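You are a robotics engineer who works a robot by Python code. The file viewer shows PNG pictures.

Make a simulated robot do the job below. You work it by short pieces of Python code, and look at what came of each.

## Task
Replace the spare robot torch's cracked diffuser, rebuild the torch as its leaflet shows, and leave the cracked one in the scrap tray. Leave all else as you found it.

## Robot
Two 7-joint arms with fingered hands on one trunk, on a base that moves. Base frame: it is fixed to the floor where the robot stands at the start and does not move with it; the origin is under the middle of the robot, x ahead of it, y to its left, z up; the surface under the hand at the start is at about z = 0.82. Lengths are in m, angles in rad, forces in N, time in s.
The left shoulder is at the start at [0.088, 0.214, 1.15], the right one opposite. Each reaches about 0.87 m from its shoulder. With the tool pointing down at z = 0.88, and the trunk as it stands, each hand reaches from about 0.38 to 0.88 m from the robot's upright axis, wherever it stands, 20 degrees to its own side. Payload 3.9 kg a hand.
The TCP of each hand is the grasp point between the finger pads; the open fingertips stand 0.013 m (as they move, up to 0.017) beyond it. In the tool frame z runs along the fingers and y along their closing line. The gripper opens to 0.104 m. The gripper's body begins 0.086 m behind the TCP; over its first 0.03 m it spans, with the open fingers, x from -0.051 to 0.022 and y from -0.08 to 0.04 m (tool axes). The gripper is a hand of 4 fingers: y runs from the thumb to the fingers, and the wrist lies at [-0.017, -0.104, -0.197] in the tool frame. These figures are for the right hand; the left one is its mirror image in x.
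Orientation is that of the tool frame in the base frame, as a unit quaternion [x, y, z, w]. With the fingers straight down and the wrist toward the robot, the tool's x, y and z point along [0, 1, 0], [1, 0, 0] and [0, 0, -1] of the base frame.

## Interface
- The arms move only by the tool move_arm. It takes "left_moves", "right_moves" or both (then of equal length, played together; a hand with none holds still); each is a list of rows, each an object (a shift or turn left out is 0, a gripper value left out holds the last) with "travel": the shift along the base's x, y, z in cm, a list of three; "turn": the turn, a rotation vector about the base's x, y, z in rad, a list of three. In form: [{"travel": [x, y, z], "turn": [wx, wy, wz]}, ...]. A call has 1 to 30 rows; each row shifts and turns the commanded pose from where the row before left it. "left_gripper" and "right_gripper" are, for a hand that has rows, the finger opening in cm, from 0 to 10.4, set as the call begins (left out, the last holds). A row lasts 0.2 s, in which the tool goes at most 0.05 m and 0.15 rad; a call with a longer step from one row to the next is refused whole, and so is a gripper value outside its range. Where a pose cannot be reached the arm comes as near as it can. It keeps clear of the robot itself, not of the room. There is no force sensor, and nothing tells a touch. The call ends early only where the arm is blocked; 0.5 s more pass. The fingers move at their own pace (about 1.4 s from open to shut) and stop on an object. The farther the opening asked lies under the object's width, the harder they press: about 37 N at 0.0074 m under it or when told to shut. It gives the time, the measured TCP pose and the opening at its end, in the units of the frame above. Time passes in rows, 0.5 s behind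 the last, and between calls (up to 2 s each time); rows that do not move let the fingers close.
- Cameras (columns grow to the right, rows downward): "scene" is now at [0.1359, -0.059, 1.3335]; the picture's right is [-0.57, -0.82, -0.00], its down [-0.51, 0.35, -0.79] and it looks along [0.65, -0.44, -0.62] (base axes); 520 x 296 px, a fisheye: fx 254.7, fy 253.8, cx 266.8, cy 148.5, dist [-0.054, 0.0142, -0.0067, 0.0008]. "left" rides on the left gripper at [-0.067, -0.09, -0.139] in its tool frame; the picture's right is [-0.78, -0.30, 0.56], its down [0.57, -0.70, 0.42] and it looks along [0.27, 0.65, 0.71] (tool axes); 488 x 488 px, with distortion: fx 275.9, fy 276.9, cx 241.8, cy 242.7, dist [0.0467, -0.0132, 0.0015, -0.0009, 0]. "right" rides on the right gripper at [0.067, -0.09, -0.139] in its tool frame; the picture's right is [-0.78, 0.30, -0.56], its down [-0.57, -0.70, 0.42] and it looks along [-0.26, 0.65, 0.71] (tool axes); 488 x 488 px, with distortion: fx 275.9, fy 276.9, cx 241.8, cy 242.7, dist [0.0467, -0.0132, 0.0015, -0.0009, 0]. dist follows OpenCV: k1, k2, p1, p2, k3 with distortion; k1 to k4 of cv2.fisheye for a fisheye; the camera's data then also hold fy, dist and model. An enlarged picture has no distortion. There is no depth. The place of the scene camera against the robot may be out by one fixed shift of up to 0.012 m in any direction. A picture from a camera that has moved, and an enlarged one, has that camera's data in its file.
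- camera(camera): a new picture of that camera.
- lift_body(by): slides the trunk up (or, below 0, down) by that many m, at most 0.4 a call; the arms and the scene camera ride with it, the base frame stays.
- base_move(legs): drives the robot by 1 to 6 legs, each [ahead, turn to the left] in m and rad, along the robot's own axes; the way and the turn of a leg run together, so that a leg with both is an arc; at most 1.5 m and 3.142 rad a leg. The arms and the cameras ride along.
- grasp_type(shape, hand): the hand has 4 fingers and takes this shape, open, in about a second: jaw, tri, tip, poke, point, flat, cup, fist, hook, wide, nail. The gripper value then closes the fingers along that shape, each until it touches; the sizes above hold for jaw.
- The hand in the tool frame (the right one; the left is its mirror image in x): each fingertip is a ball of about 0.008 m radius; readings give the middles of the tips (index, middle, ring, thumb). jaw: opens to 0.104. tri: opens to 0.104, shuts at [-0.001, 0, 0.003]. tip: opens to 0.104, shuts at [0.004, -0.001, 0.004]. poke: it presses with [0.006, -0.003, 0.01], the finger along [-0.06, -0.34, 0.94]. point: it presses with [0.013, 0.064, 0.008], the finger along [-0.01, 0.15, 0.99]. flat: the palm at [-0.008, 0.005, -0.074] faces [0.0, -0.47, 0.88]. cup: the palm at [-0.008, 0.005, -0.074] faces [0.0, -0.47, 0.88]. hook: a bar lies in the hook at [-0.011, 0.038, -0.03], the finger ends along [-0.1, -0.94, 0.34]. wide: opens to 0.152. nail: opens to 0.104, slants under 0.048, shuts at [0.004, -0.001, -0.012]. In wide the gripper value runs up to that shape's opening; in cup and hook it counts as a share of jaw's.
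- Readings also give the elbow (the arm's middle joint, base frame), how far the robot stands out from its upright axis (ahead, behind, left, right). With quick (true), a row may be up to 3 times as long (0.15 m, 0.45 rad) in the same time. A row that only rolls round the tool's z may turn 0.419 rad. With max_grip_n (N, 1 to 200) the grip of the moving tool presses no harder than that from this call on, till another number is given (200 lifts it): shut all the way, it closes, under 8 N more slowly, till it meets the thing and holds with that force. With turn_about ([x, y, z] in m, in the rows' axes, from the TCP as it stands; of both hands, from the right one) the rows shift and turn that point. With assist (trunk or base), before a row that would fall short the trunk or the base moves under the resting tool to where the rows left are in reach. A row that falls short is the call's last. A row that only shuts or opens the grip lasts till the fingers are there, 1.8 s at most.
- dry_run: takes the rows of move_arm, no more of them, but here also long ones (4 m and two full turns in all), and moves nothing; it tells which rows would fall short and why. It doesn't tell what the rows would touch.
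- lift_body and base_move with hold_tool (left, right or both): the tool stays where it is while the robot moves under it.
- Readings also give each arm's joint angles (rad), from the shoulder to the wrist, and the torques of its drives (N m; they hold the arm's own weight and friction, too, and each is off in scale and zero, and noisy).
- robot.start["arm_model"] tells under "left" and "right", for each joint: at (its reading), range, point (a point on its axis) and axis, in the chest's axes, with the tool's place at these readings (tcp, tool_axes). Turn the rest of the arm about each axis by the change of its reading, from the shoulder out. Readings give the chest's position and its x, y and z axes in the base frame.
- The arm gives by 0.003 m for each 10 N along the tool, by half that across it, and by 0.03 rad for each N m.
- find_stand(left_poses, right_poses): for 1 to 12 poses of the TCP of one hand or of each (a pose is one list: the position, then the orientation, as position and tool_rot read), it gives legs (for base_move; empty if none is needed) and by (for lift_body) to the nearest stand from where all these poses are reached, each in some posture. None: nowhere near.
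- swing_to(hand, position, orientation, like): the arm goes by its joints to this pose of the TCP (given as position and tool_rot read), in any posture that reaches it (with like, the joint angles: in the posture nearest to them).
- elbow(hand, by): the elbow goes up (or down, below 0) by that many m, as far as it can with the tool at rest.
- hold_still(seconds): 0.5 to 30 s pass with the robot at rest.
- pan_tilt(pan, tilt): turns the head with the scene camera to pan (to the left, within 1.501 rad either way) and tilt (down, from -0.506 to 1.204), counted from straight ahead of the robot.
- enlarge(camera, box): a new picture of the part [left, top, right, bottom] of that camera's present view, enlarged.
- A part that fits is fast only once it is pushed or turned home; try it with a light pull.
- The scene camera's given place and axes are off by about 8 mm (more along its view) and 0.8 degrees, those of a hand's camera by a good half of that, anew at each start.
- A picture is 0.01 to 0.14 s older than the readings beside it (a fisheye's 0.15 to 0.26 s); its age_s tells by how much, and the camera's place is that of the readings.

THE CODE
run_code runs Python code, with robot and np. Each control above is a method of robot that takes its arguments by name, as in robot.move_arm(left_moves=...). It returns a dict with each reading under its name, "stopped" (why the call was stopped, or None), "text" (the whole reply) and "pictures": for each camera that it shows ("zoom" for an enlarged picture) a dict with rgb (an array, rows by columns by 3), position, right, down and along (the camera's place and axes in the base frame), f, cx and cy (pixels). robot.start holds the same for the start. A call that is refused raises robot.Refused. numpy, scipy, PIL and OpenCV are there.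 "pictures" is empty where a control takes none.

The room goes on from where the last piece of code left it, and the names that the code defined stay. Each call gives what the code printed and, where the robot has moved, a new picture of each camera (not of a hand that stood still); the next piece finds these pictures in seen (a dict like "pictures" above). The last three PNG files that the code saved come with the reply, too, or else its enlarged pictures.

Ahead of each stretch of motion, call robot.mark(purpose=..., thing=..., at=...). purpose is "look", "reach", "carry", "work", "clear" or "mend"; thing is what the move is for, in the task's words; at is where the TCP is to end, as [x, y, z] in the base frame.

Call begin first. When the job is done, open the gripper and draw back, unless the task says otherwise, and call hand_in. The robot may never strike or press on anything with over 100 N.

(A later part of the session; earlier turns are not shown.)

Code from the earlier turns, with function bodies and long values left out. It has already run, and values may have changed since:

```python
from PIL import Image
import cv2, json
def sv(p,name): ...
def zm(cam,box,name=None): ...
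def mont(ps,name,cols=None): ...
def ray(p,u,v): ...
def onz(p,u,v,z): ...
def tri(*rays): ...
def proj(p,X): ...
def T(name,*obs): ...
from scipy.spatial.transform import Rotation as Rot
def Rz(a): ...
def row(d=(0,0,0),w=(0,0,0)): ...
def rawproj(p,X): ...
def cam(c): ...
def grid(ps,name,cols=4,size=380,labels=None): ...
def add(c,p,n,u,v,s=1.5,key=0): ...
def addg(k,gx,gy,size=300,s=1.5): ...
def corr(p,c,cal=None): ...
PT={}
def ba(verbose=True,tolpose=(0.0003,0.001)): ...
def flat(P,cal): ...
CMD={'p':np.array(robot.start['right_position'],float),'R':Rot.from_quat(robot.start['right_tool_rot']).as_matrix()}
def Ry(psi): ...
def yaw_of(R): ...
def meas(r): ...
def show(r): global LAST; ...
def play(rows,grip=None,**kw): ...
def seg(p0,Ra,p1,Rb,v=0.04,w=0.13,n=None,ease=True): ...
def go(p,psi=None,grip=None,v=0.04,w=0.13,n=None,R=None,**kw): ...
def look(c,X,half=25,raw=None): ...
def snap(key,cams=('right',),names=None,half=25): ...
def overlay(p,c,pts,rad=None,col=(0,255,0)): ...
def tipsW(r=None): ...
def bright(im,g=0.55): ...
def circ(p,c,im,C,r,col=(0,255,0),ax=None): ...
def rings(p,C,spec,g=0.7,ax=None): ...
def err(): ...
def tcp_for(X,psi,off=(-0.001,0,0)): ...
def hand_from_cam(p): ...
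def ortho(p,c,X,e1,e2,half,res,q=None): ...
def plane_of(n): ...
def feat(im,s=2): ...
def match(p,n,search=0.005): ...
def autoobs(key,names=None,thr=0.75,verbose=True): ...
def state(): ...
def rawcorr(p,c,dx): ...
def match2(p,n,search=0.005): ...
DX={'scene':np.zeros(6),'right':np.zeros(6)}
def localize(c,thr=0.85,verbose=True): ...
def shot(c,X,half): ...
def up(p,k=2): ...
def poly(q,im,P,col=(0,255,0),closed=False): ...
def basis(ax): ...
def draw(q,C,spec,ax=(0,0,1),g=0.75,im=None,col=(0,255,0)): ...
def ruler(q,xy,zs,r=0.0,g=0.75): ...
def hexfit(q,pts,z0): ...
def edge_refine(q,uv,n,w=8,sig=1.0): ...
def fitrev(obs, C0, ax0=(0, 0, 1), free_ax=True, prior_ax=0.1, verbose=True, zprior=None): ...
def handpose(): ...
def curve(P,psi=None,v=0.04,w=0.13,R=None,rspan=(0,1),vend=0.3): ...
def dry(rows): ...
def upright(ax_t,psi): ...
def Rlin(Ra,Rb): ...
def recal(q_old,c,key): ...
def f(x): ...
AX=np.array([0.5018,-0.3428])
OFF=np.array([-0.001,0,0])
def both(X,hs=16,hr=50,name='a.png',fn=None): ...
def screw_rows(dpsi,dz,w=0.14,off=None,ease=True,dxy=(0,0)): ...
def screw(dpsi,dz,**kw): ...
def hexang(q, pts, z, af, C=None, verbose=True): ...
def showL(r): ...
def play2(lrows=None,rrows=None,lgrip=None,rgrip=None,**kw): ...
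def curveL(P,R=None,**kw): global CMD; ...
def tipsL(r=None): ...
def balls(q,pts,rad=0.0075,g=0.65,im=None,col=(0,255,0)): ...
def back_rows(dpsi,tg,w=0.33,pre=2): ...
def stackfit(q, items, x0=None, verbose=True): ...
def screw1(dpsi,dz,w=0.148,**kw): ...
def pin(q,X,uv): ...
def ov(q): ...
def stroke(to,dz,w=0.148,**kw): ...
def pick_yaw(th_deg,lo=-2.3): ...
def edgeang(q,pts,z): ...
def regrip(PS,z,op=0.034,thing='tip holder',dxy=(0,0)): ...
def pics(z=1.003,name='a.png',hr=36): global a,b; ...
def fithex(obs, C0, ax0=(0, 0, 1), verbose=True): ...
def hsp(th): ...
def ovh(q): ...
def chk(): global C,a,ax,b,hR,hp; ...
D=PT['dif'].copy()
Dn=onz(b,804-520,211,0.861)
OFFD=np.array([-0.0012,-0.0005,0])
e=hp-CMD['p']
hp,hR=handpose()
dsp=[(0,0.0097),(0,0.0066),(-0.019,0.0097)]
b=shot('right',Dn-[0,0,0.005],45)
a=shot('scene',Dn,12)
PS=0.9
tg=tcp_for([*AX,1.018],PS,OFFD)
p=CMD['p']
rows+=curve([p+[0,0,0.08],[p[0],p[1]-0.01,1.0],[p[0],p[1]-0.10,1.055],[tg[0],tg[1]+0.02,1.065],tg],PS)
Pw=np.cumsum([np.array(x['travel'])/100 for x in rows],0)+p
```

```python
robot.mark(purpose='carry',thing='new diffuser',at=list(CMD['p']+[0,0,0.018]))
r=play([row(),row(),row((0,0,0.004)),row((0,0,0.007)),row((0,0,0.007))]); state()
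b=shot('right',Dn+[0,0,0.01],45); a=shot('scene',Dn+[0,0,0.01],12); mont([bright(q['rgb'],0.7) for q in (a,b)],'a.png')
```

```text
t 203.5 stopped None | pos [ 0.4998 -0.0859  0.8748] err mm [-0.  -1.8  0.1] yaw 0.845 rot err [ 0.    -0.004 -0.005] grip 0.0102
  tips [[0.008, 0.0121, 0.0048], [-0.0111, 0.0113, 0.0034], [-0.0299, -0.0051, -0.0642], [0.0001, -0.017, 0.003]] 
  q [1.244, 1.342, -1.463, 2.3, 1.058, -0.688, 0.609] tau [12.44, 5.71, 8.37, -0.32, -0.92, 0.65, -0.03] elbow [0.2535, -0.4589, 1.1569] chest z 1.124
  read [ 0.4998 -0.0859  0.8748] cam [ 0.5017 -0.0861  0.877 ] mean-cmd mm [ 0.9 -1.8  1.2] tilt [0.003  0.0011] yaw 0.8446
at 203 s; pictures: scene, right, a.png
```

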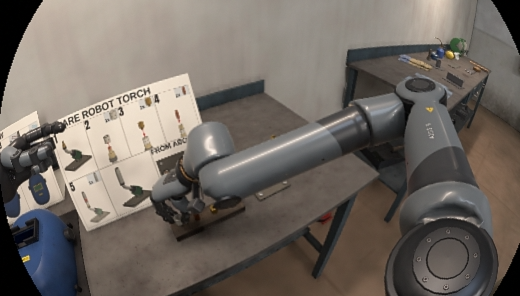

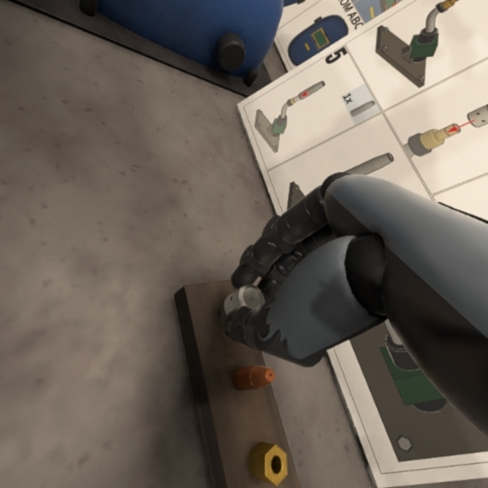

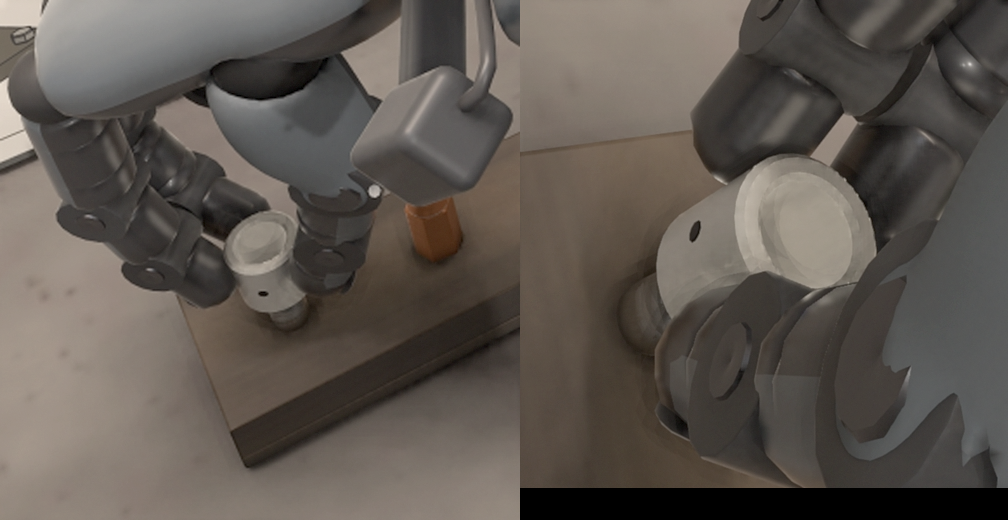

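```python
PS=0.9; tg=tcp_for([*AX,1.018],PS,OFFD); p=CMD['p']
rows=curve([p+[0,0,0.065],[p[0],p[1]-0.01,1.0],[p[0],p[1]-0.10,1.055],[tg[0],tg[1]+0.02,1.065],tg],PS)
robot.mark(purpose='carry',thing='new diffuser',at=list(tg))
r=play(rows+[row(),row()]); CMD['psi']=PS; state()
localize('scene'); localize('right'); hp,hR=handpose(); print(hp-tg)
C=hp+hR@np.array([-0.001,-0.001,0.0145])
a=shot('scene',C,10); b=shot('right',C+[0,0,0.0],42)
Image.fromarray(bright(up(a)['rgb'],0.8)).save('a.png'); Image.fromarray(bright(up(b)['rgb'],0.8)).save('b.png')
```

```text
t 206.7 stopped None | pos [ 0.4993 -0.3416  1.0165] err mm [-1.9  0.1 -1.5] yaw 0.887 rot err [ 0.004 -0.001 -0.013] grip 0.0092
  tips [[0.008, 0.0121, 0.0048], [-0.0111, 0.0113, 0.0034], [-0.0305, -0.0041, -0.0645], [0.0001, -0.017, 0.003]] 
  q [1.302, 1.937, -1.185, 2.039, 2.251, -0.979, -0.578] tau [9.07, 6.45, 8.52, -3.45, -0.43, 0.56, -0.02] elbow [0.0986, -0.4926, 1.2326] chest z 1.124
  read [ 0.4993 -0.3416  1.0165] cam [ 0.5002 -0.3424  1.0176] mean-cmd mm [-1.4 -0.3 -1. ] tilt [-0.0001  0.0025] yaw 0.8882
 loc scene ['lf0', 'lf2', 'lf3', 'lf4', 'boltA', 'boltB', 'boltC'] dx mm/mrad [ 0. -0. -0.  0.  0.  0.] rms 0.12
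 loc right ['boltA', 'boltB', 'lf0', 'lf2', 'lf3', 'lf4', 'bc3', 'bc4'] dx mm/mrad [ 0.3 -0.1 -0.3  0.4  0.6  0.1] rms 0.25
[-0.0008 -0.0008  0.    ]
at 207 s; pictures: scene, right, a.png, b.png
```

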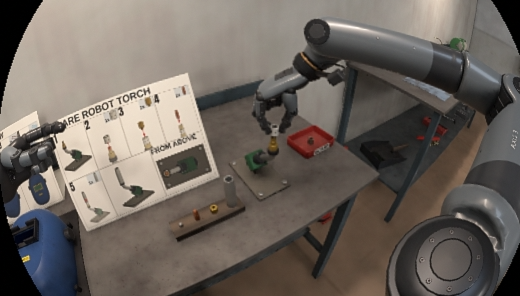

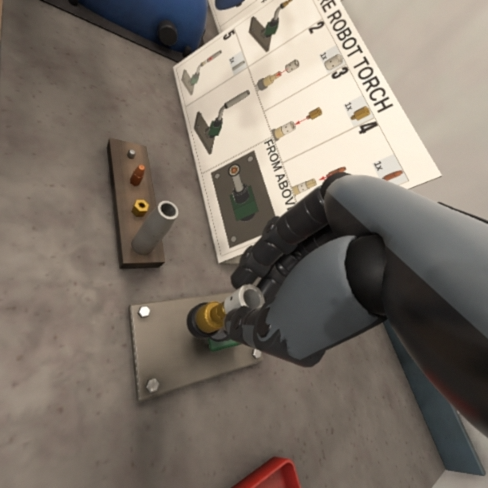

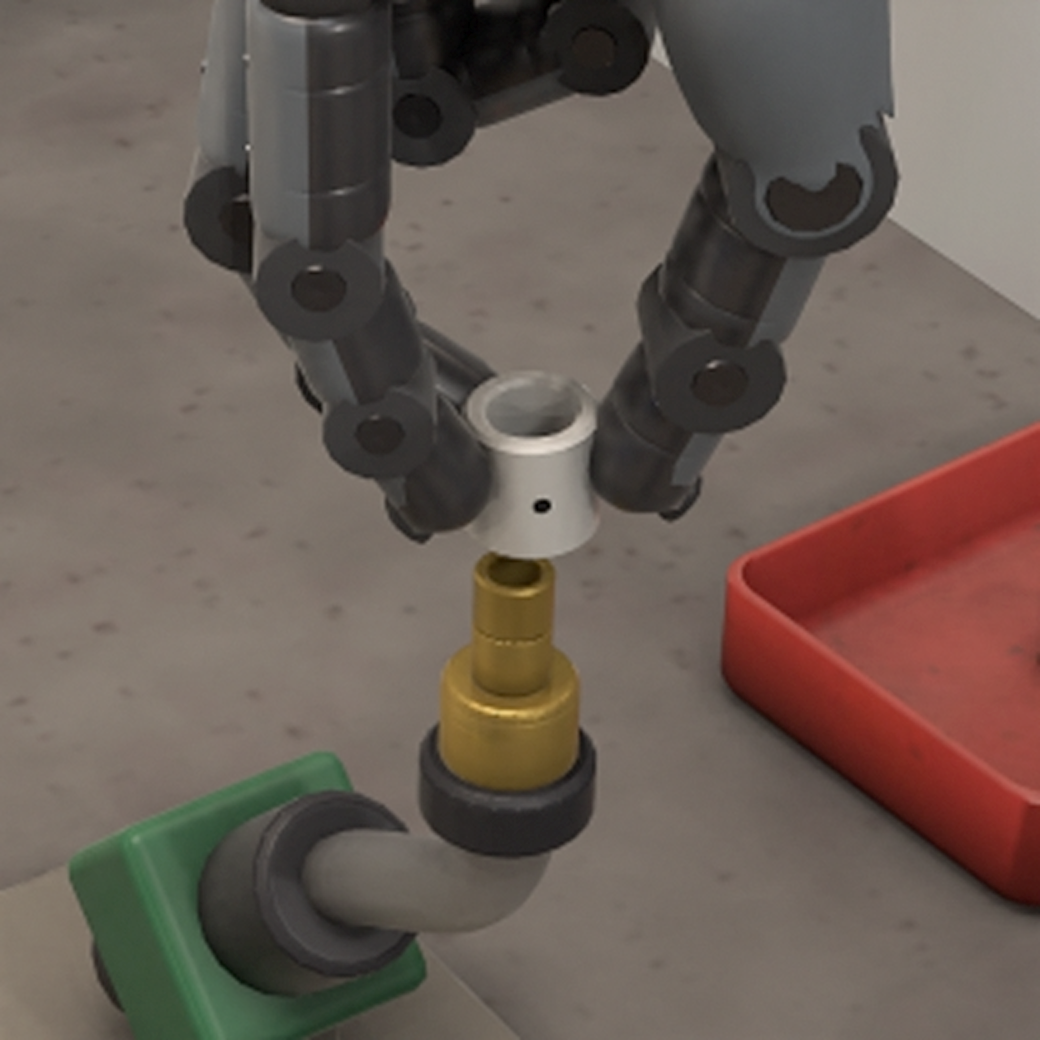

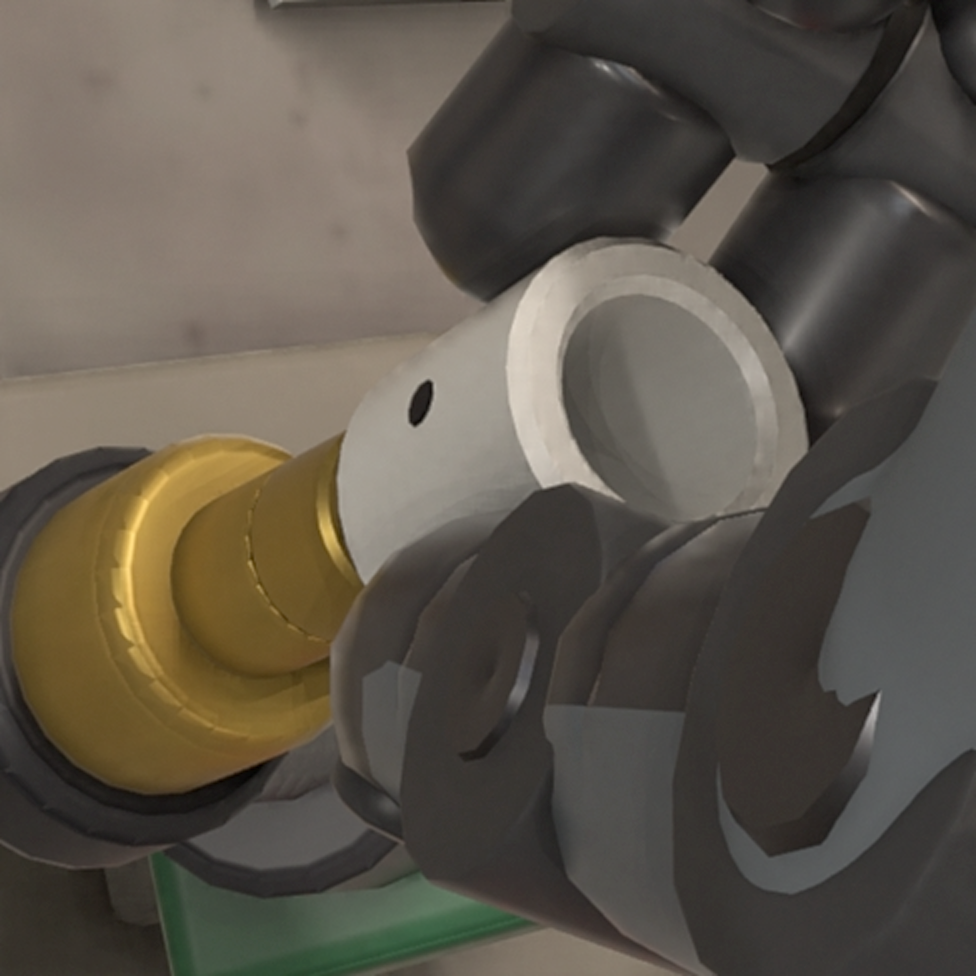

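```python
au,bu=up(a),up(b)
RS=0.0059
ob=[(au,513,571,'pt',0,0),(au,473,600,'side',0,RS),(au,553,600,'side',0,RS),(au,472,660,'side',0,RS),(au,551,660,'side',0,RS),
    (bu,290,461,'side',0,RS),(bu,205,505,'side',0,RS),(bu,173,570,'rim',-0.019,RS),(bu,215,660,'rim',-0.019,RS),(bu,270,677,'rim',-0.019,RS),(bu,316,500,'rim',-0.0006,RS),(bu,345,582,'rim',-0.0006,RS),
    (au,511,696,'rim',-0.019,RS)]
S,_=fitrev(ob,np.array([*AX,0.9947]),free_ax=False)
RD=0.0098; LD=0.019
ob=[(au,467,412,'rim',LD-0.0007,RD),(au,599,416,'rim',LD-0.0007,RD),(au,532,455,'rim',LD-0.0007,RD),(au,532,371,'rim',LD-0.0003,RD-0.0003),(au,532,558,'rim',0.0005,RD),(au,598,520,'side',0,RD),(au,469,532,'side',0,RD),
    (bu,507,370,'rim',LD-0.0007,RD),(bu,620,238,'rim',LD-0.0007,RD),(bu,807,440,'rim',LD-0.0003,RD-0.0003),(bu,740,290,'rim',LD-0.0003,RD-0.0003),(bu,540,490,'rim',LD-0.0007,RD),(bu,338,480,'rim',0.0005,RD),(bu,352,560,'rim',0.0005,RD),(bu,355,415,'rim',0.0005,RD),(bu,420,352,'side',0,RD),(bu,480,310,'side',0,RD)]
C,ax=fitrev(ob,C)
print('offset mm',(C-S)*1000)
dsp=[(LD-0.0007,RD),(LD,0.0068),(0.0005,RD)]; ssp=[(0,RS),(-0.019,RS)]
def ovd(q): return draw(q,C,dsp,ax,im=draw(q,S,ssp,col=(255,0,0),g=0.8))
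Image.fromarray(np.hstack([ovd(au)[270:770,270:770],cv2.resize(ovd(bu),(500,500),interpolation=cv2.INTER_AREA)])).save('a.png')
dif_t=hR.T@(C-hp); difax_t=hR.T@ax; print(dif_t,difax_t)
```

```text
fit C [ 0.5016 -0.3427  0.9946] axis [-0. -0.  1.] sd [0.09 0.04 0.17 0.01 0.01] res [ 0.6 -2.3 -0.9 -0.3 -1.5  0.2 -0.7  0.3 -2.4 -3.5 -0.7  0.9  3.3 -1.5]
 fit C [ 0.5006 -0.3452  1.0035] axis [-0.0038  0.0637  0.998 ] sd [0.14 0.09 0.16 4.66 6.77] res [-5.4 -1.9  0.6  0.1  2.  -4.4 -3.  -1.2  0.4  0.6  3.8  1.2  0.9  1.3
 -0.5 -0.5  0.1]
offset mm [-1.0526 -2.4723  8.8528]
[-0.0019 -0.0021  0.0145] [ 0.0449  0.0478 -0.9978]
at 207 s; pictures: a.png
```

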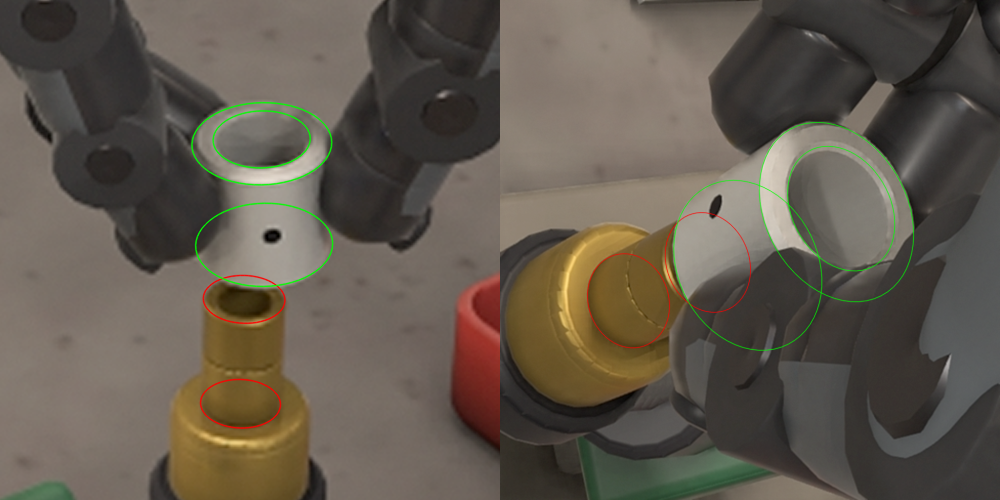

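```python
def align(part_t,ax_t,X,settle=2,v=0.004,gain=1.0,tilt=1.0,w=0.05):
    # bring the point part_t (tool frame) to X with ax_t upright, from the localised hand pose
    w_=np.cross(hR@ax_t/np.linalg.norm(ax_t),[0,0,1.])*tilt; dR=Rot.from_rotvec(w_).as_matrix()
    pn=np.array(X)-dR@hR@part_t; d=(pn-hp)*[gain,gain,1]
    print(' align shift mm',np.round(d*1000,2),'tilt',np.round(w_,3))
    return play(seg(CMD['p'],CMD['R'],CMD['p']+d,dR@CMD['R'],v=v,w=w)+[row()]*settle)
def loc():
    global hp,hR
    localize('scene',verbose=False); localize('right'); hp,hR=handpose()
robot.mark(purpose='carry',thing='new diffuser',at=list(CMD['p']+[0.001,0.0025,-0.007]))
r=align(dif_t,difax_t,S+[0,0,0.0022]); state(); loc()
def chkd():
    global C,ax,a,b,au,bu
    C=hp+hR@dif_t; ax=hR@difax_t; print('offset mm',np.round((C-S)*1000,2),'axis',ax)
    a=shot('scene',C,10); b=shot('right',C+[0,0,0.003],42); au,bu=up(a),up(b)
    Image.fromarray(np.hstack([ovd(au)[270:770,270:770],cv2.resize(ovd(bu),(500,500),interpolation=cv2.INTER_AREA)])).save('a.png')
chkd()
```

```text
align shift mm [ 1.11  1.54 -6.51] tilt [ 0.064  0.004 -0.   ]
t 207.8 stopped None | pos [ 0.5027 -0.3422  1.0111] err mm [ 0.4 -2.1 -0.4] yaw 0.893 rot err [ 0.001 -0.001 -0.006] grip 0.0092
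  tips [[0.008, 0.0121, 0.0048], [-0.0111, 0.0113, 0.0034], [-0.0305, -0.0041, -0.0645], [0.0001, -0.017, 0.003]] 
  q [1.288, 1.925, -1.199, 1.995, 2.332, -0.967, -0.644] tau [9.88, 5.42, 8.53, -3.79, -0.24, 0.48, 0.07] elbow [0.1028, -0.4921, 1.2337] chest z 1.124
  read [ 0.5027 -0.3422  1.0111] cam [ 0.5036 -0.3409  1.0116] mean-cmd mm [ 0.9 -1.4 -0.1] tilt [-0.0035  0.0643] yaw 0.8922
 loc right ['boltA', 'lf0', 'lf2', 'lf3', 'lf4', 'bc3', 'bc4'] dx mm/mrad [ 0.1  0.6 -0.9  0.4 -0.7 -1.5] rms 0.5
offset mm [ 1.65 -0.84  2.57] axis [-0.0009  0.0019  1.    ]
at 208 s; pictures: scene, right, a.png
```

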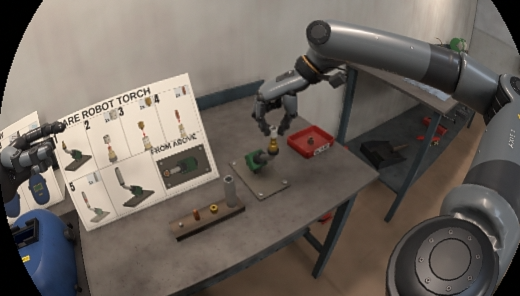

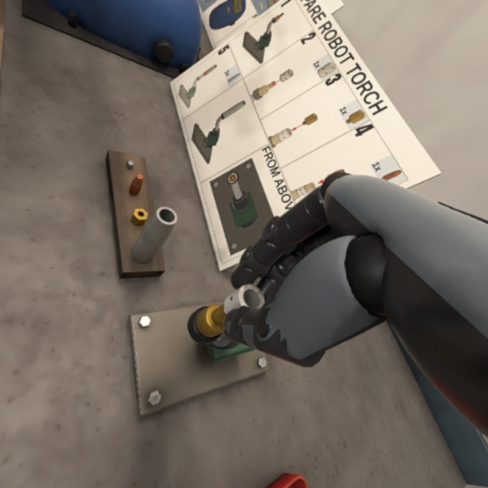

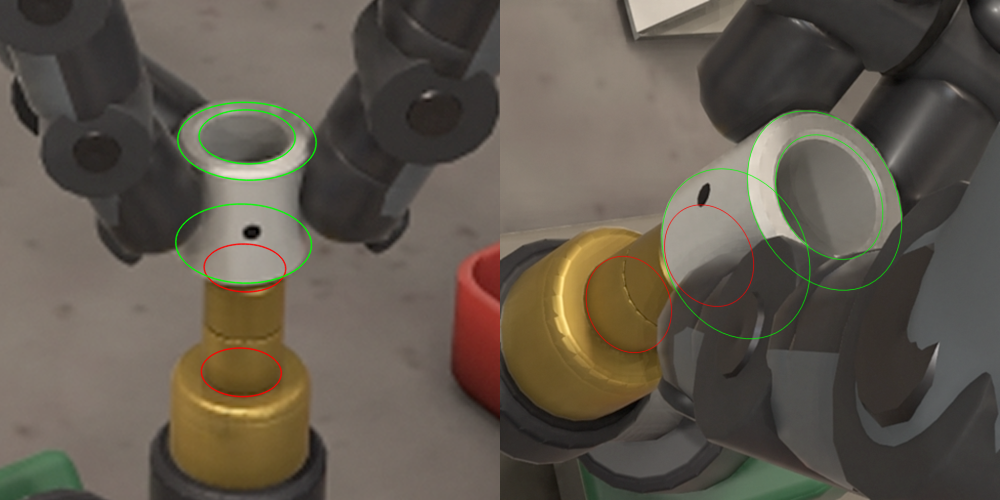

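```python
r=play([row((-0.0014,0.0007,-0.001)),row(),row(),row()]); state(); loc(); chkd()
```

```text
t 208.7 stopped None | pos [ 0.5013 -0.3413  1.0098] err mm [ 0.4 -1.9 -0.7] yaw 0.893 rot err [-0.001 -0.    -0.006] grip 0.0092
  tips [[0.008, 0.0121, 0.0048], [-0.0111, 0.0113, 0.0034], [-0.0305, -0.0041, -0.0645], [0.0001, -0.017, 0.003]] 
  q [1.286, 1.927, -1.199, 2.0, 2.33, -0.963, -0.644] tau [9.92, 6.26, 8.49, -3.66, -0.2, 0.58, -0.04] elbow [0.1028, -0.4921, 1.2337] chest z 1.124
  read [ 0.5013 -0.3413  1.0098] cam [ 0.5031 -0.3409  1.0105] mean-cmd mm [ 1.3 -1.7 -0.3] tilt [-0.0043  0.0623] yaw 0.8930
 loc right ['boltA', 'lf0', 'lf2', 'lf3', 'lf4', 'bc3', 'bc4'] dx mm/mrad [-0.2 -0.1 -0.9  0.6 -0.5 -0. ] rms 0.34
offset mm [ 0.85 -0.11  1.72] axis [0.0005 0.003  0.9999]
at 209 s; pictures: scene, a.png
```

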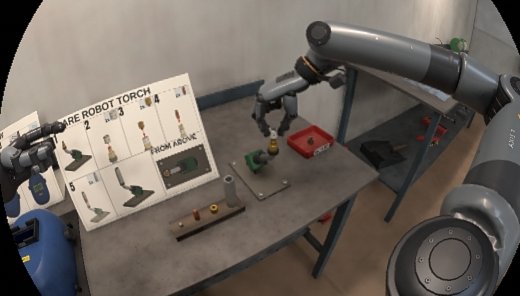

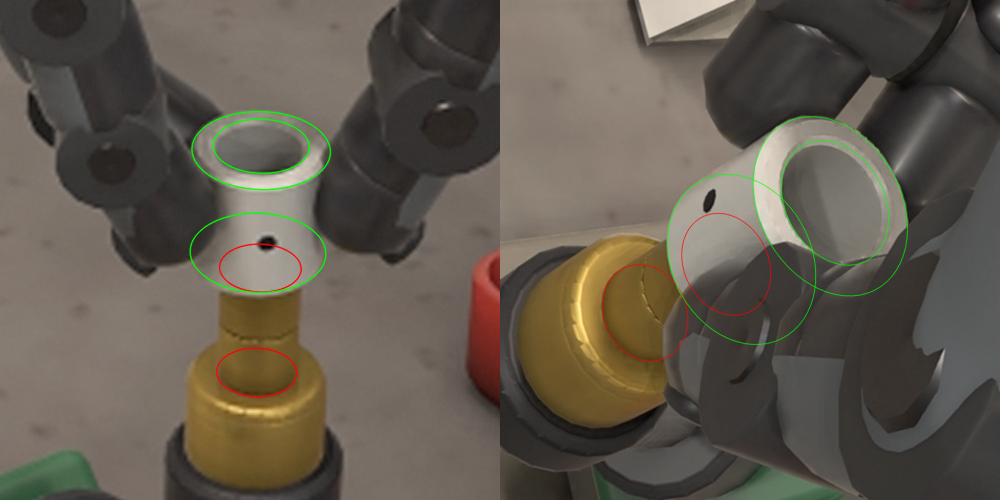

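```python
robot.mark(purpose='work',thing='new diffuser',at=list(CMD['p']+[0,0,-0.021]))
r=play([row((-0.0007,0.0001,-0.001)),row((0,0,-0.002)),row((0,0,-0.002)),row((0,0,-0.002)),row(),row()]); state(); loc(); chkd()
```

```text
t 210.0 stopped None | pos [ 0.5014 -0.3403  1.0036] err mm [ 1.2 -1.   0.1] yaw 0.893 rot err [ 0.002  0.001 -0.006] grip 0.0092
  tips [[0.0084, 0.011, 0.0036], [-0.0111, 0.0113, 0.0034], [-0.0305, -0.0041, -0.0645], [0.0001, -0.017, 0.003]] 
  q [1.274, 1.927, -1.206, 2.007, 2.328, -0.946, -0.651] tau [9.12, 6.08, 8.31, -3.72, -0.2, 0.64, -0.05] elbow [0.1028, -0.4953, 1.2299] chest z 1.124
  read [ 0.5014 -0.3403  1.0036] cam [ 0.5023 -0.3418  1.0041] mean-cmd mm [ 1.7 -1.7  0.4] tilt [-0.0048  0.0642] yaw 0.8938
 loc right ['boltA', 'lf0', 'lf3', 'lf4', 'bc3', 'bc4'] dx mm/mrad [-0.9 -0.2  0.  -0.1 -0.5  0.8] rms 0.36
offset mm [ 0.09 -0.45 -5.71] axis [0.0006 0.0017 0.9999]
at 210 s; pictures: scene, right, a.png
```

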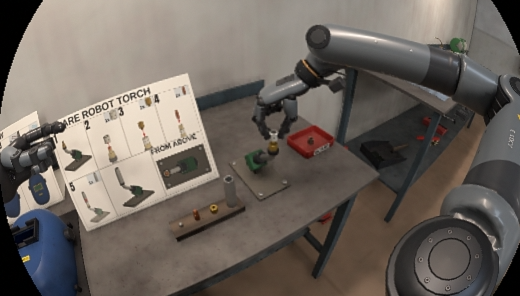

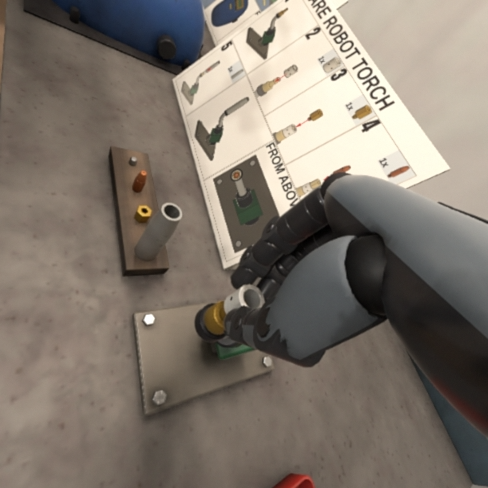

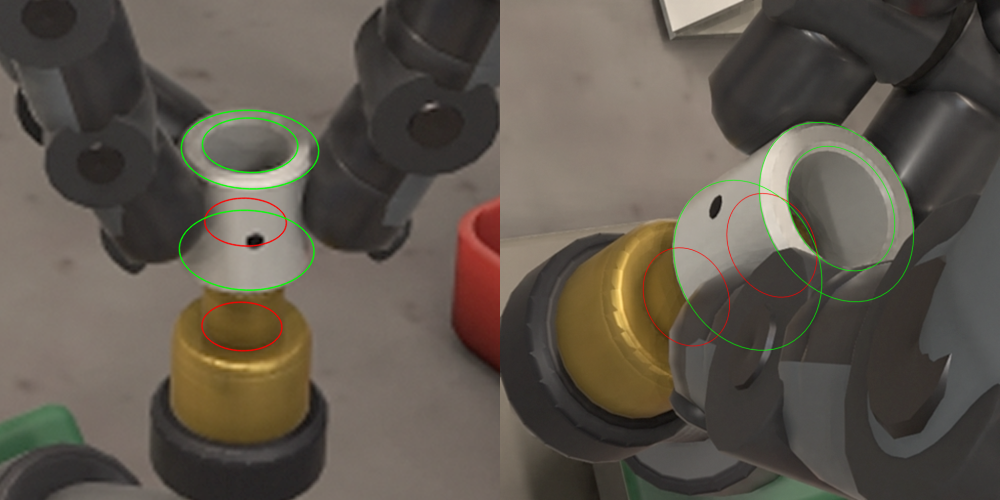

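```python
r=play([row((0,0.0003,-0.003)),row((0,0,-0.004)),row((0,0,-0.004)),row((0,0,-0.0025)),row((0,0,-0.0013)),row(),row()]); state(); loc(); chkd()
```

```text
t 211.5 stopped None | pos [ 0.5017 -0.3405  0.9904] err mm [ 1.5 -1.5  1.7] yaw 0.893 rot err [-0.002 -0.002 -0.006] grip 0.0112
  tips [[0.0084, 0.011, 0.0036], [-0.0106, 0.0098, 0.0035], [-0.0305, -0.0041, -0.0645], [0.0001, -0.017, 0.003]] 
  q [1.251, 1.922, -1.218, 2.016, 2.32, -0.913, -0.665] tau [8.16, 5.44, 8.15, -2.35, -0.17, 0.64, -0.01] elbow [0.1048, -0.496, 1.2261] chest z 1.124
  read [ 0.5017 -0.3405  0.9904] cam [ 0.5027 -0.3409  0.9895] mean-cmd mm [ 2.  -1.7  1.3] tilt [-0.0029  0.062 ] yaw 0.8926
 loc right ['boltA', 'lf0', 'lf3', 'lf4', 'bc3', 'bc4'] dx mm/mrad [-0.7 -0.5 -0.9  1.1 -0.7 -0.6] rms 0.51
offset mm [  0.06   0.41 -19.33] axis [-0.0008  0.0028  1.    ]
at 212 s; pictures: scene, right, a.png
```

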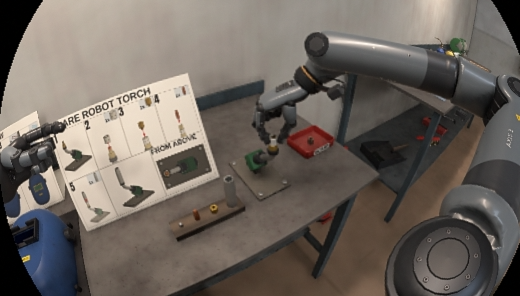

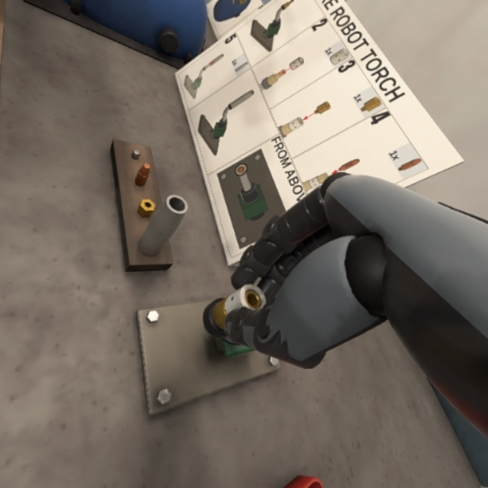

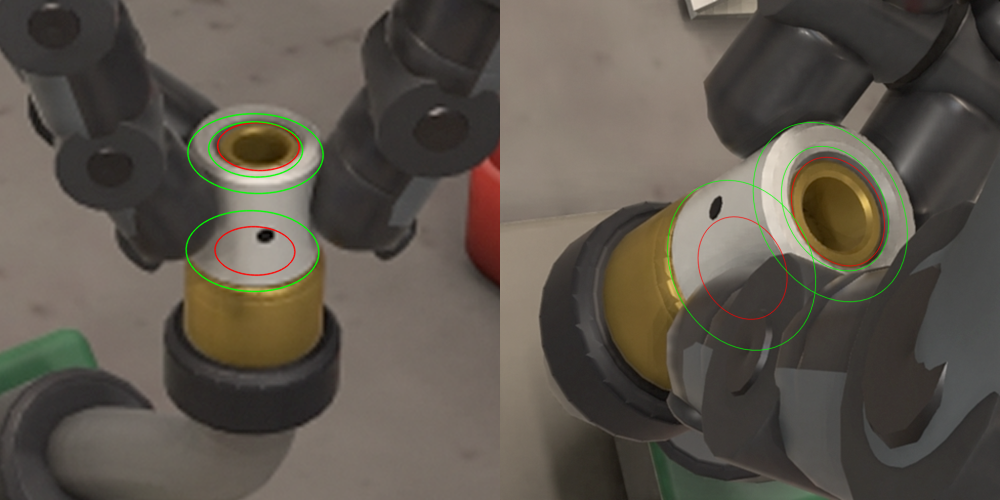

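```python
r=play([row((0,0,-0.0012)),row(),row()]); state()
robot.mark(purpose='clear',thing='new diffuser',at=list(CMD['p']))
r=play([row()],grip=0.036); loc()
a=shot('scene',[*AX,0.985],10); b=shot('right',[*AX,0.986],36); au,bu=up(a),up(b)
C=S-[0,0,LD]; ax=np.array([0,0,1.])
Image.fromarray(np.hstack([bright(au['rgb'],0.8)[270:770,270:770],cv2.resize(bright(bu['rgb'],0.8),(500,500),interpolation=cv2.INTER_AREA)])).save('a.png')
Image.fromarray(np.hstack([ovd(au)[270:770,270:770],cv2.resize(ovd(bu),(500,500),interpolation=cv2.INTER_AREA)])).save('b.png')
```

```text
t 212.2 stopped None | pos [ 0.5016 -0.3406  0.99  ] err mm [ 1.4 -1.6  2.5] yaw 0.893 rot err [ 0.001 -0.001 -0.006] grip 0.0111
  tips [[0.0084, 0.011, 0.0036], [-0.0113, 0.0111, 0.004], [-0.0305, -0.0041, -0.0645], [0.0001, -0.017, 0.003]] 
  q [1.25, 1.922, -1.218, 2.016, 2.32, -0.909, -0.667] tau [7.44, 4.88, 6.61, -2.34, -0.19, 0.29, -0.08] elbow [0.1048, -0.496, 1.2261] chest z 1.124
  read [ 0.5016 -0.3406  0.99  ] cam [ 0.5013 -0.3416  0.9888] mean-cmd mm [ 1.3 -2.1  1.9] tilt [-0.0023  0.0639] yaw 0.8931
t 213.7 stopped None | pos [ 0.5025 -0.3402  0.9865] err mm [ 2.3 -1.2 -1. ] yaw 0.895 rot err [-0.002 -0.002 -0.004] grip 0.0352
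  tips [[0.0094, 0.0257, 0.0041], [-0.0109, 0.0248, 0.0037], [-0.0302, -0.007, -0.0554], [0.0, -0.0271, 0.0024]] 
  q [1.248, 1.92, -1.222, 2.018, 2.318, -0.908, -0.667] tau [9.69, 6.18, 8.88, -3.12, -0.22, 0.46, -0.1] elbow [0.1064, -0.4948, 1.227] chest z 1.1237
 loc right ['boltA', 'lf0', 'lf3', 'lf4', 'bc3', 'bc4'] dx mm/mrad [ 0.2  0.1 -0.6  0.5  0.4 -0.8] rms 0.34
at 214 s; pictures: scene, right, a.png, b.png
```

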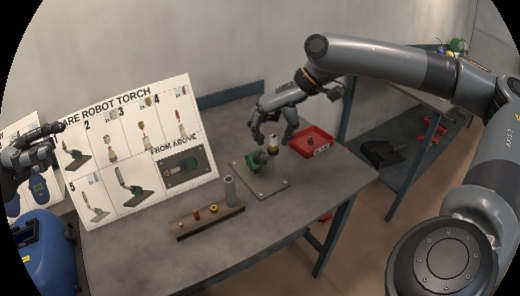

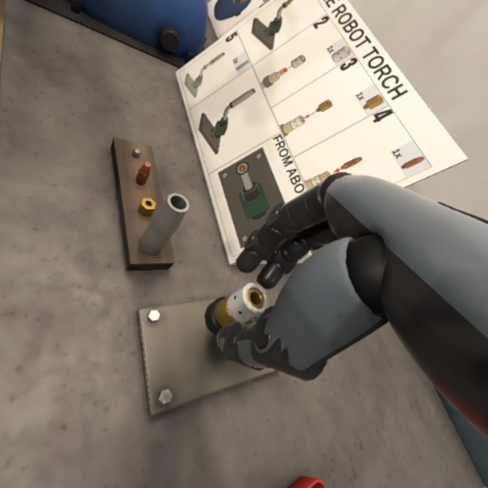

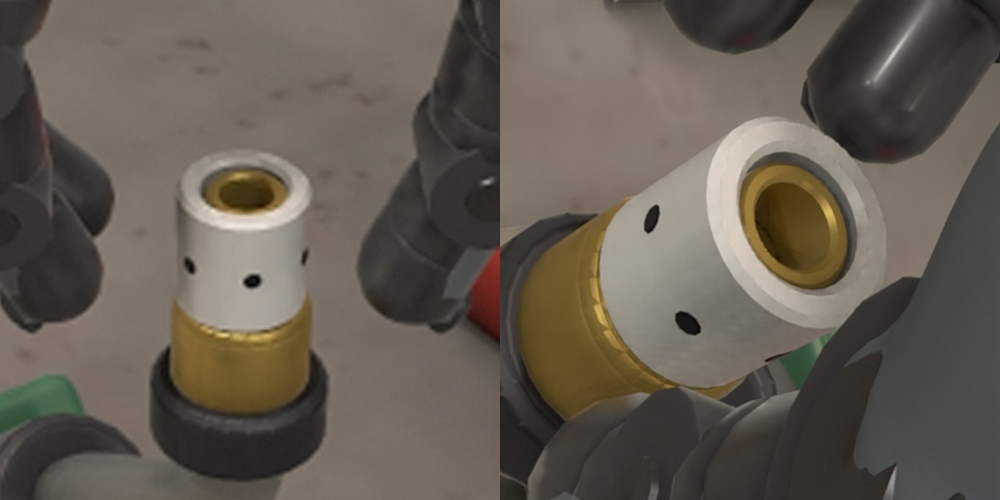

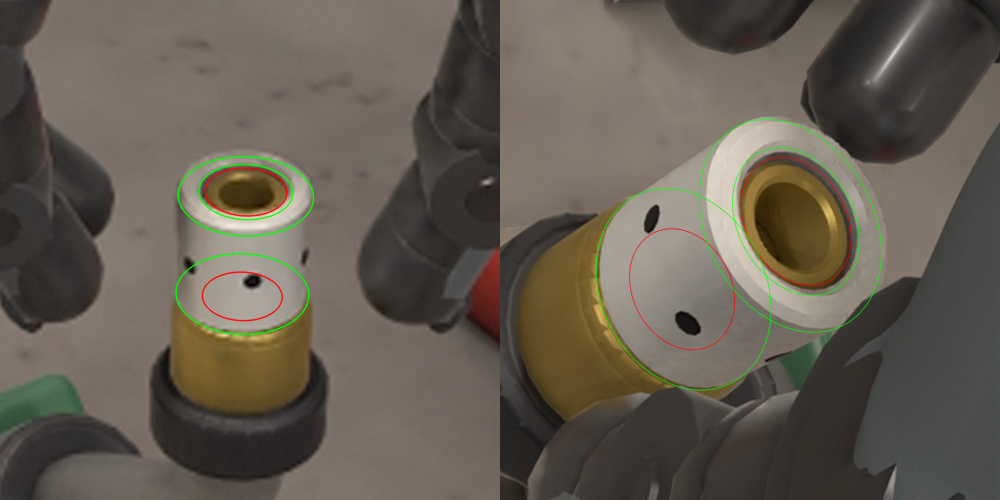

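```python
nz=shot('right',[0.502,-0.224,0.928],22); ns=shot('scene',[0.502,-0.224,0.928],10); hz=shot('right',[0.5025,-0.177,0.8576],22)
mont([nz,ns,hz],'b.png')
NZR,NZS,HZ=nz,ns,hz
```

```text
at 214 s; pictures: b.png
```

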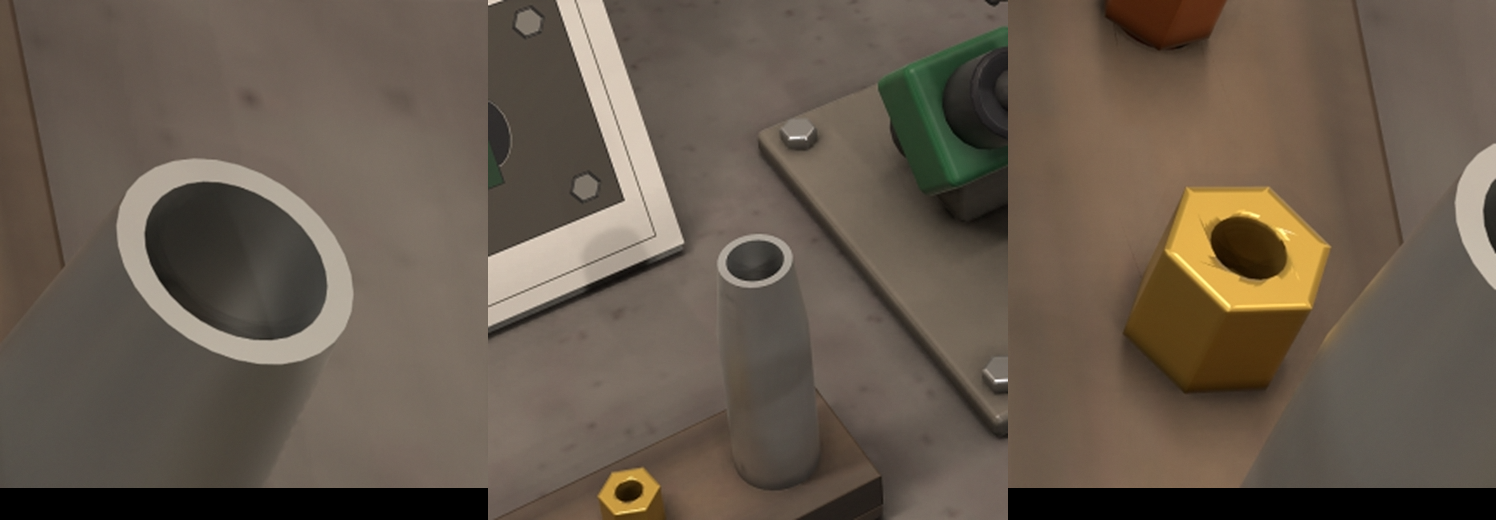

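```python
NZ,e=tri(ray(NZR,235,261),ray(NZS,755-488,260)); print('nozzle top',NZ,e)
HP,e=tri(ray(HZ,1249-1008,246),ray(NZS,629-488,490)); print('holder top',HP,e)
PS=0.74; tg=tcp_for([*HP[:2],0.885],PS,OFF); p=CMD['p']
rows=curve([p+[0,0,0.04],[p[0],p[1]+0.04,1.04],[tg[0],tg[1],1.03],[tg[0],tg[1],0.96],tg],PS,rspan=(0.15,0.7)); print(len(rows)); dry(rows)
Pw=np.cumsum([np.array(x['travel'])/100 for x in rows],0)+p; print(Pw)
robot.mark(purpose='reach',thing='tip holder',at=list(tg))
r=play(rows+[row(),row()],grip=0.032); CMD['psi']=PS; state(); loc(); print(hp-tg)
a=shot('scene',HP,12); b=shot('right',HP+[0,0,-0.003],40)
mont([draw(q,HP,[(0,0.004)]) for q in (a,b)],'a.png')
print('nozzle in tool',hR.T@(NZ-hp))
```

```text
nozzle top [ 0.5019 -0.2249  0.9276] [0.00014095187474671064, 0.00014095187474669332]
holder top [ 0.5023 -0.1771  0.8583] [5.7545111487691805e-05, 5.754511148764127e-05]
11
dry: every row is in reach
right fingertips at the last pose, as now bent (base frame): [[0.516, -0.153, 0.881], [0.529, -0.168, 0.881], [0.518, -0.204, 0.94], [0.483, -0.195, 0.882]]
[[ 0.5002 -0.3381  1.001 ]
 [ 0.5002 -0.3298  1.0214]
 [ 0.5003 -0.304   1.0338]
 [ 0.5006 -0.2699  1.0354]
 [ 0.501  -0.2332  1.0312]
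 [ 0.5014 -0.1987  1.0159]
 [ 0.5016 -0.1812  0.984 ]
 [ 0.5016 -0.1772  0.9501]
 [ 0.5016 -0.1765  0.9209]
 [ 0.5016 -0.1764  0.8985]
 [ 0.5016 -0.1764  0.885 ]]
t 216.6 stopped None | pos [ 0.5017 -0.175   0.8845] err mm [ 0.1  1.4 -0.5] yaw 0.735 rot err [-0.002 -0.004 -0.005] grip 0.0337
  tips [[0.0098, 0.0245, 0.0038], [-0.0113, 0.0236, 0.0041], [-0.0291, -0.008, -0.0546], [-0.0004, -0.0254, 0.0022]] 
  q [1.089, 1.588, -1.319, 2.346, 1.197, -0.646, 0.456] tau [10.54, 6.13, 7.83, -0.5, -0.93, 0.7, -0.02] elbow [0.1878, -0.4894, 1.1753] chest z 1.1248
  read [ 0.5017 -0.175   0.8845] cam [ 0.5031 -0.1748  0.8836] mean-cmd mm [ 0.8  1.5 -1. ] tilt [ 0.0022 -0.0014] yaw 0.7356
 loc right ['bc3'] dx mm/mrad [-0.  -0.5 -0.1  0.3 -0.   0. ] rms 0.24
[ 0.0015  0.002  -0.0011]
nozzle in tool [-0.0367 -0.0349 -0.0437]
at 217 s; pictures: scene, right, a.png
```

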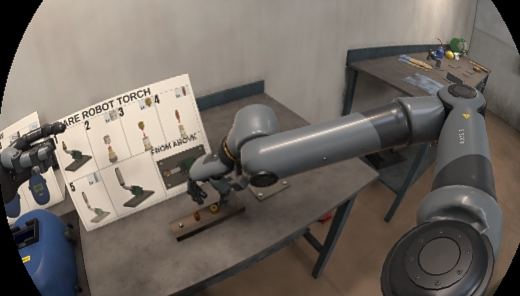

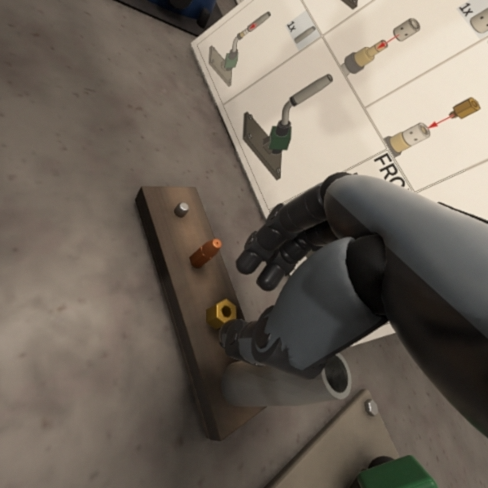

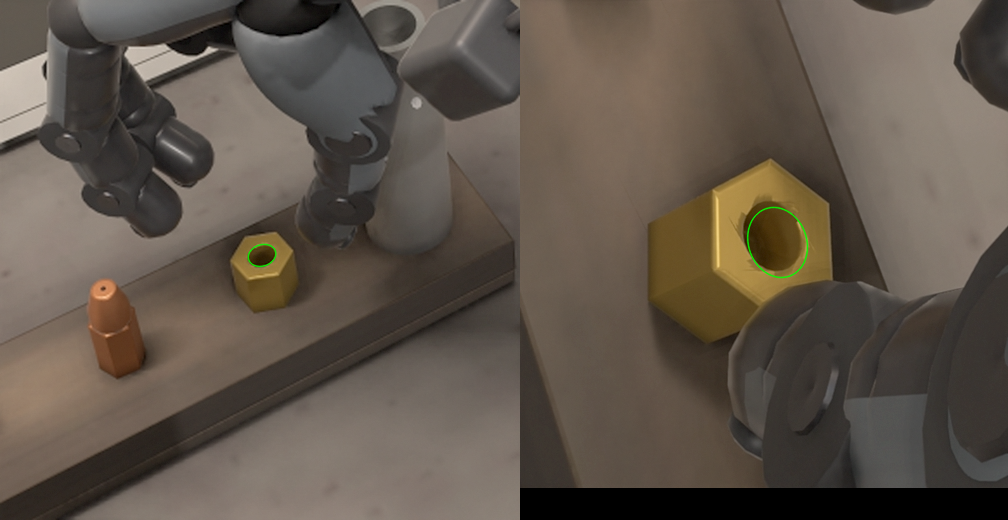

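```python
tg=tcp_for([*HP[:2],0.8558],0.72,OFF)
robot.mark(purpose='reach',thing='tip holder',at=list(tg))
r=play(seg(CMD['p'],CMD['R'],tg+[-0.0008,-0.0008,0.0004],Ry(0.72),v=0.012)+[row(),row()],grip=0.029); CMD['psi']=0.72; state(); loc(); print(hp-tg)
a=shot('scene',HP,12); b=shot('right',HP+[0,0,-0.003],40)
mont([draw(q,HP,[(0,0.004)]) for q in (a,b)],'a.png')
print('bore in tool',hR.T@(HP-hp),'nozzle',hR.T@(NZ-hp))
```

```text
t 218.2 stopped None | pos [ 0.5028 -0.1783  0.8563] err mm [ 2.  -1.2  0.1] yaw 0.720 rot err [-0.003 -0.003 -0.   ] grip 0.0292
  tips [[0.0099, 0.0222, 0.0041], [-0.0112, 0.0219, 0.0039], [-0.0291, -0.008, -0.0546], [0.0006, -0.0226, 0.0034]] 
  q [1.021, 1.553, -1.342, 2.318, 1.073, -0.611, 0.517] tau [11.1, 7.21, 8.45, 0.18, -0.78, 0.6, -0.06] elbow [0.1891, -0.4884, 1.159] chest z 1.1248
  read [ 0.5028 -0.1783  0.8563] cam [ 0.5017 -0.1787  0.8563] mean-cmd mm [ 1.4 -1.4  0.1] tilt [ 0.0014 -0.0031] yaw 0.7191
 loc right ['lf0', 'bc3'] dx mm/mrad [ 0.6 -1.   0.3  0.5  0.2 -0.3] rms 0.51
[ 0.0009 -0.0016  0.0011]
bore in tool [ 0.0007  0.0004 -0.0014] nozzle [-0.0351 -0.0315 -0.0706]
at 218 s; pictures: scene, right, a.png
```

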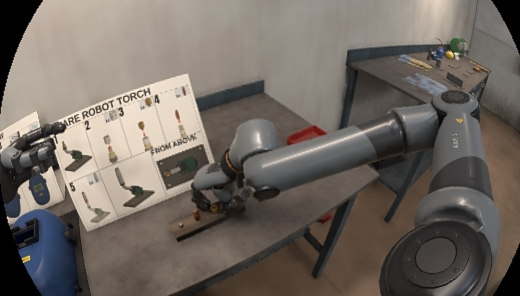

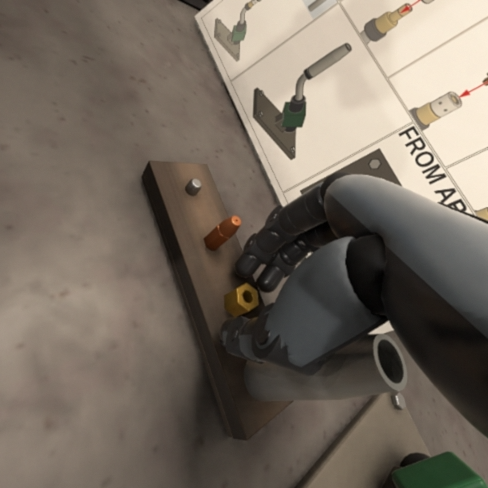

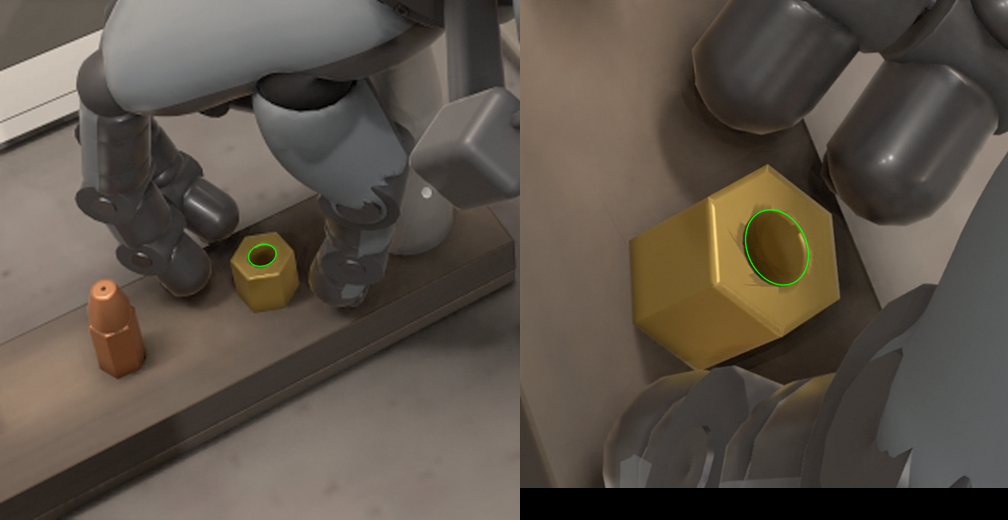

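```python
r=play([row((-0.0011,0.0018,-0.0011)),row(),row()]); state()
r=play([row()],grip=0,max_grip_n=20); state()
robot.mark(purpose='carry',thing='tip holder',at=list(CMD['p']+[0,0,0.018]))
r=play([row(),row(),row((0,0,0.004)),row((0,0,0.007)),row((0,0,0.007))]); state()
a=shot('scene',HP+[0,0,0.01],12); b=shot('right',HP+[0,0,0.01],45); mont([bright(q['rgb'],0.7) for q in (a,b)],'a.png')
```

```text
t 218.8 stopped None | pos [ 0.5024 -0.1754  0.855 ] err mm [ 2.7 -0.1 -0.1] yaw 0.720 rot err [-0.003 -0.003 -0.   ] grip 0.0295
  tips [[0.0099, 0.0222, 0.0041], [-0.0112, 0.0219, 0.0039], [-0.0291, -0.008, -0.0546], [0.0006, -0.0226, 0.0034]] 
  q [1.018, 1.548, -1.342, 2.32, 1.059, -0.613, 0.529] tau [10.61, 6.57, 7.5, 0.07, -0.78, 0.55, -0.04] elbow [0.1936, -0.4915, 1.1589] chest z 1.1248
  read [ 0.5024 -0.1754  0.855 ] cam [ 0.503  -0.176   0.8552] mean-cmd mm [ 3.  -0.4 -0. ] tilt [ 0.0022 -0.0032] yaw 0.7183
t 220.1 stopped None | pos [ 0.5023 -0.1754  0.855 ] err mm [ 2.6 -0.1 -0.1] yaw 0.720 rot err [-0.003 -0.003 -0.   ] grip 0.0101
  tips [[0.0075, 0.0131, 0.0025], [-0.0109, 0.0107, 0.0042], [-0.0297, -0.0073, -0.0549], [0.0003, -0.013, 0.0017]] 
  q [1.018, 1.548, -1.342, 2.32, 1.059, -0.613, 0.529] tau [11.28, 7.03, 8.25, 0.12, -0.82, 0.69, -0.04] elbow [0.1936, -0.4915, 1.1589] chest z 1.1247
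  read [ 0.5023 -0.1754  0.855 ] cam [ 0.5029 -0.176   0.8552] mean-cmd mm [ 2.9 -0.3 -0. ] tilt [ 0.0022 -0.0032] yaw 0.7184
t 221.5 stopped None | pos [ 0.5006 -0.1765  0.8733] err mm [ 0.9 -1.2  0.2] yaw 0.720 rot err [-0.002 -0.004 -0.   ] grip 0.009
  tips [[0.0075, 0.0131, 0.0025], [-0.0109, 0.0107, 0.0042], [-0.0299, -0.0053, -0.0637], [0.0004, -0.0125, 0.0023]] 
  q [1.051, 1.576, -1.319, 2.342, 1.129, -0.637, 0.503] tau [11.52, 6.62, 8.36, -0.36, -0.75, 0.55, -0.09] elbow [0.1897, -0.4921, 1.1677] chest z 1.1247
  read [ 0.5006 -0.1765  0.8733] cam [ 0.5018 -0.1752  0.8724] mean-cmd mm [ 1.5 -0.5 -0.2] tilt [ 0.0026 -0.0024] yaw 0.7188
at 222 s; pictures: scene, right, a.png
```

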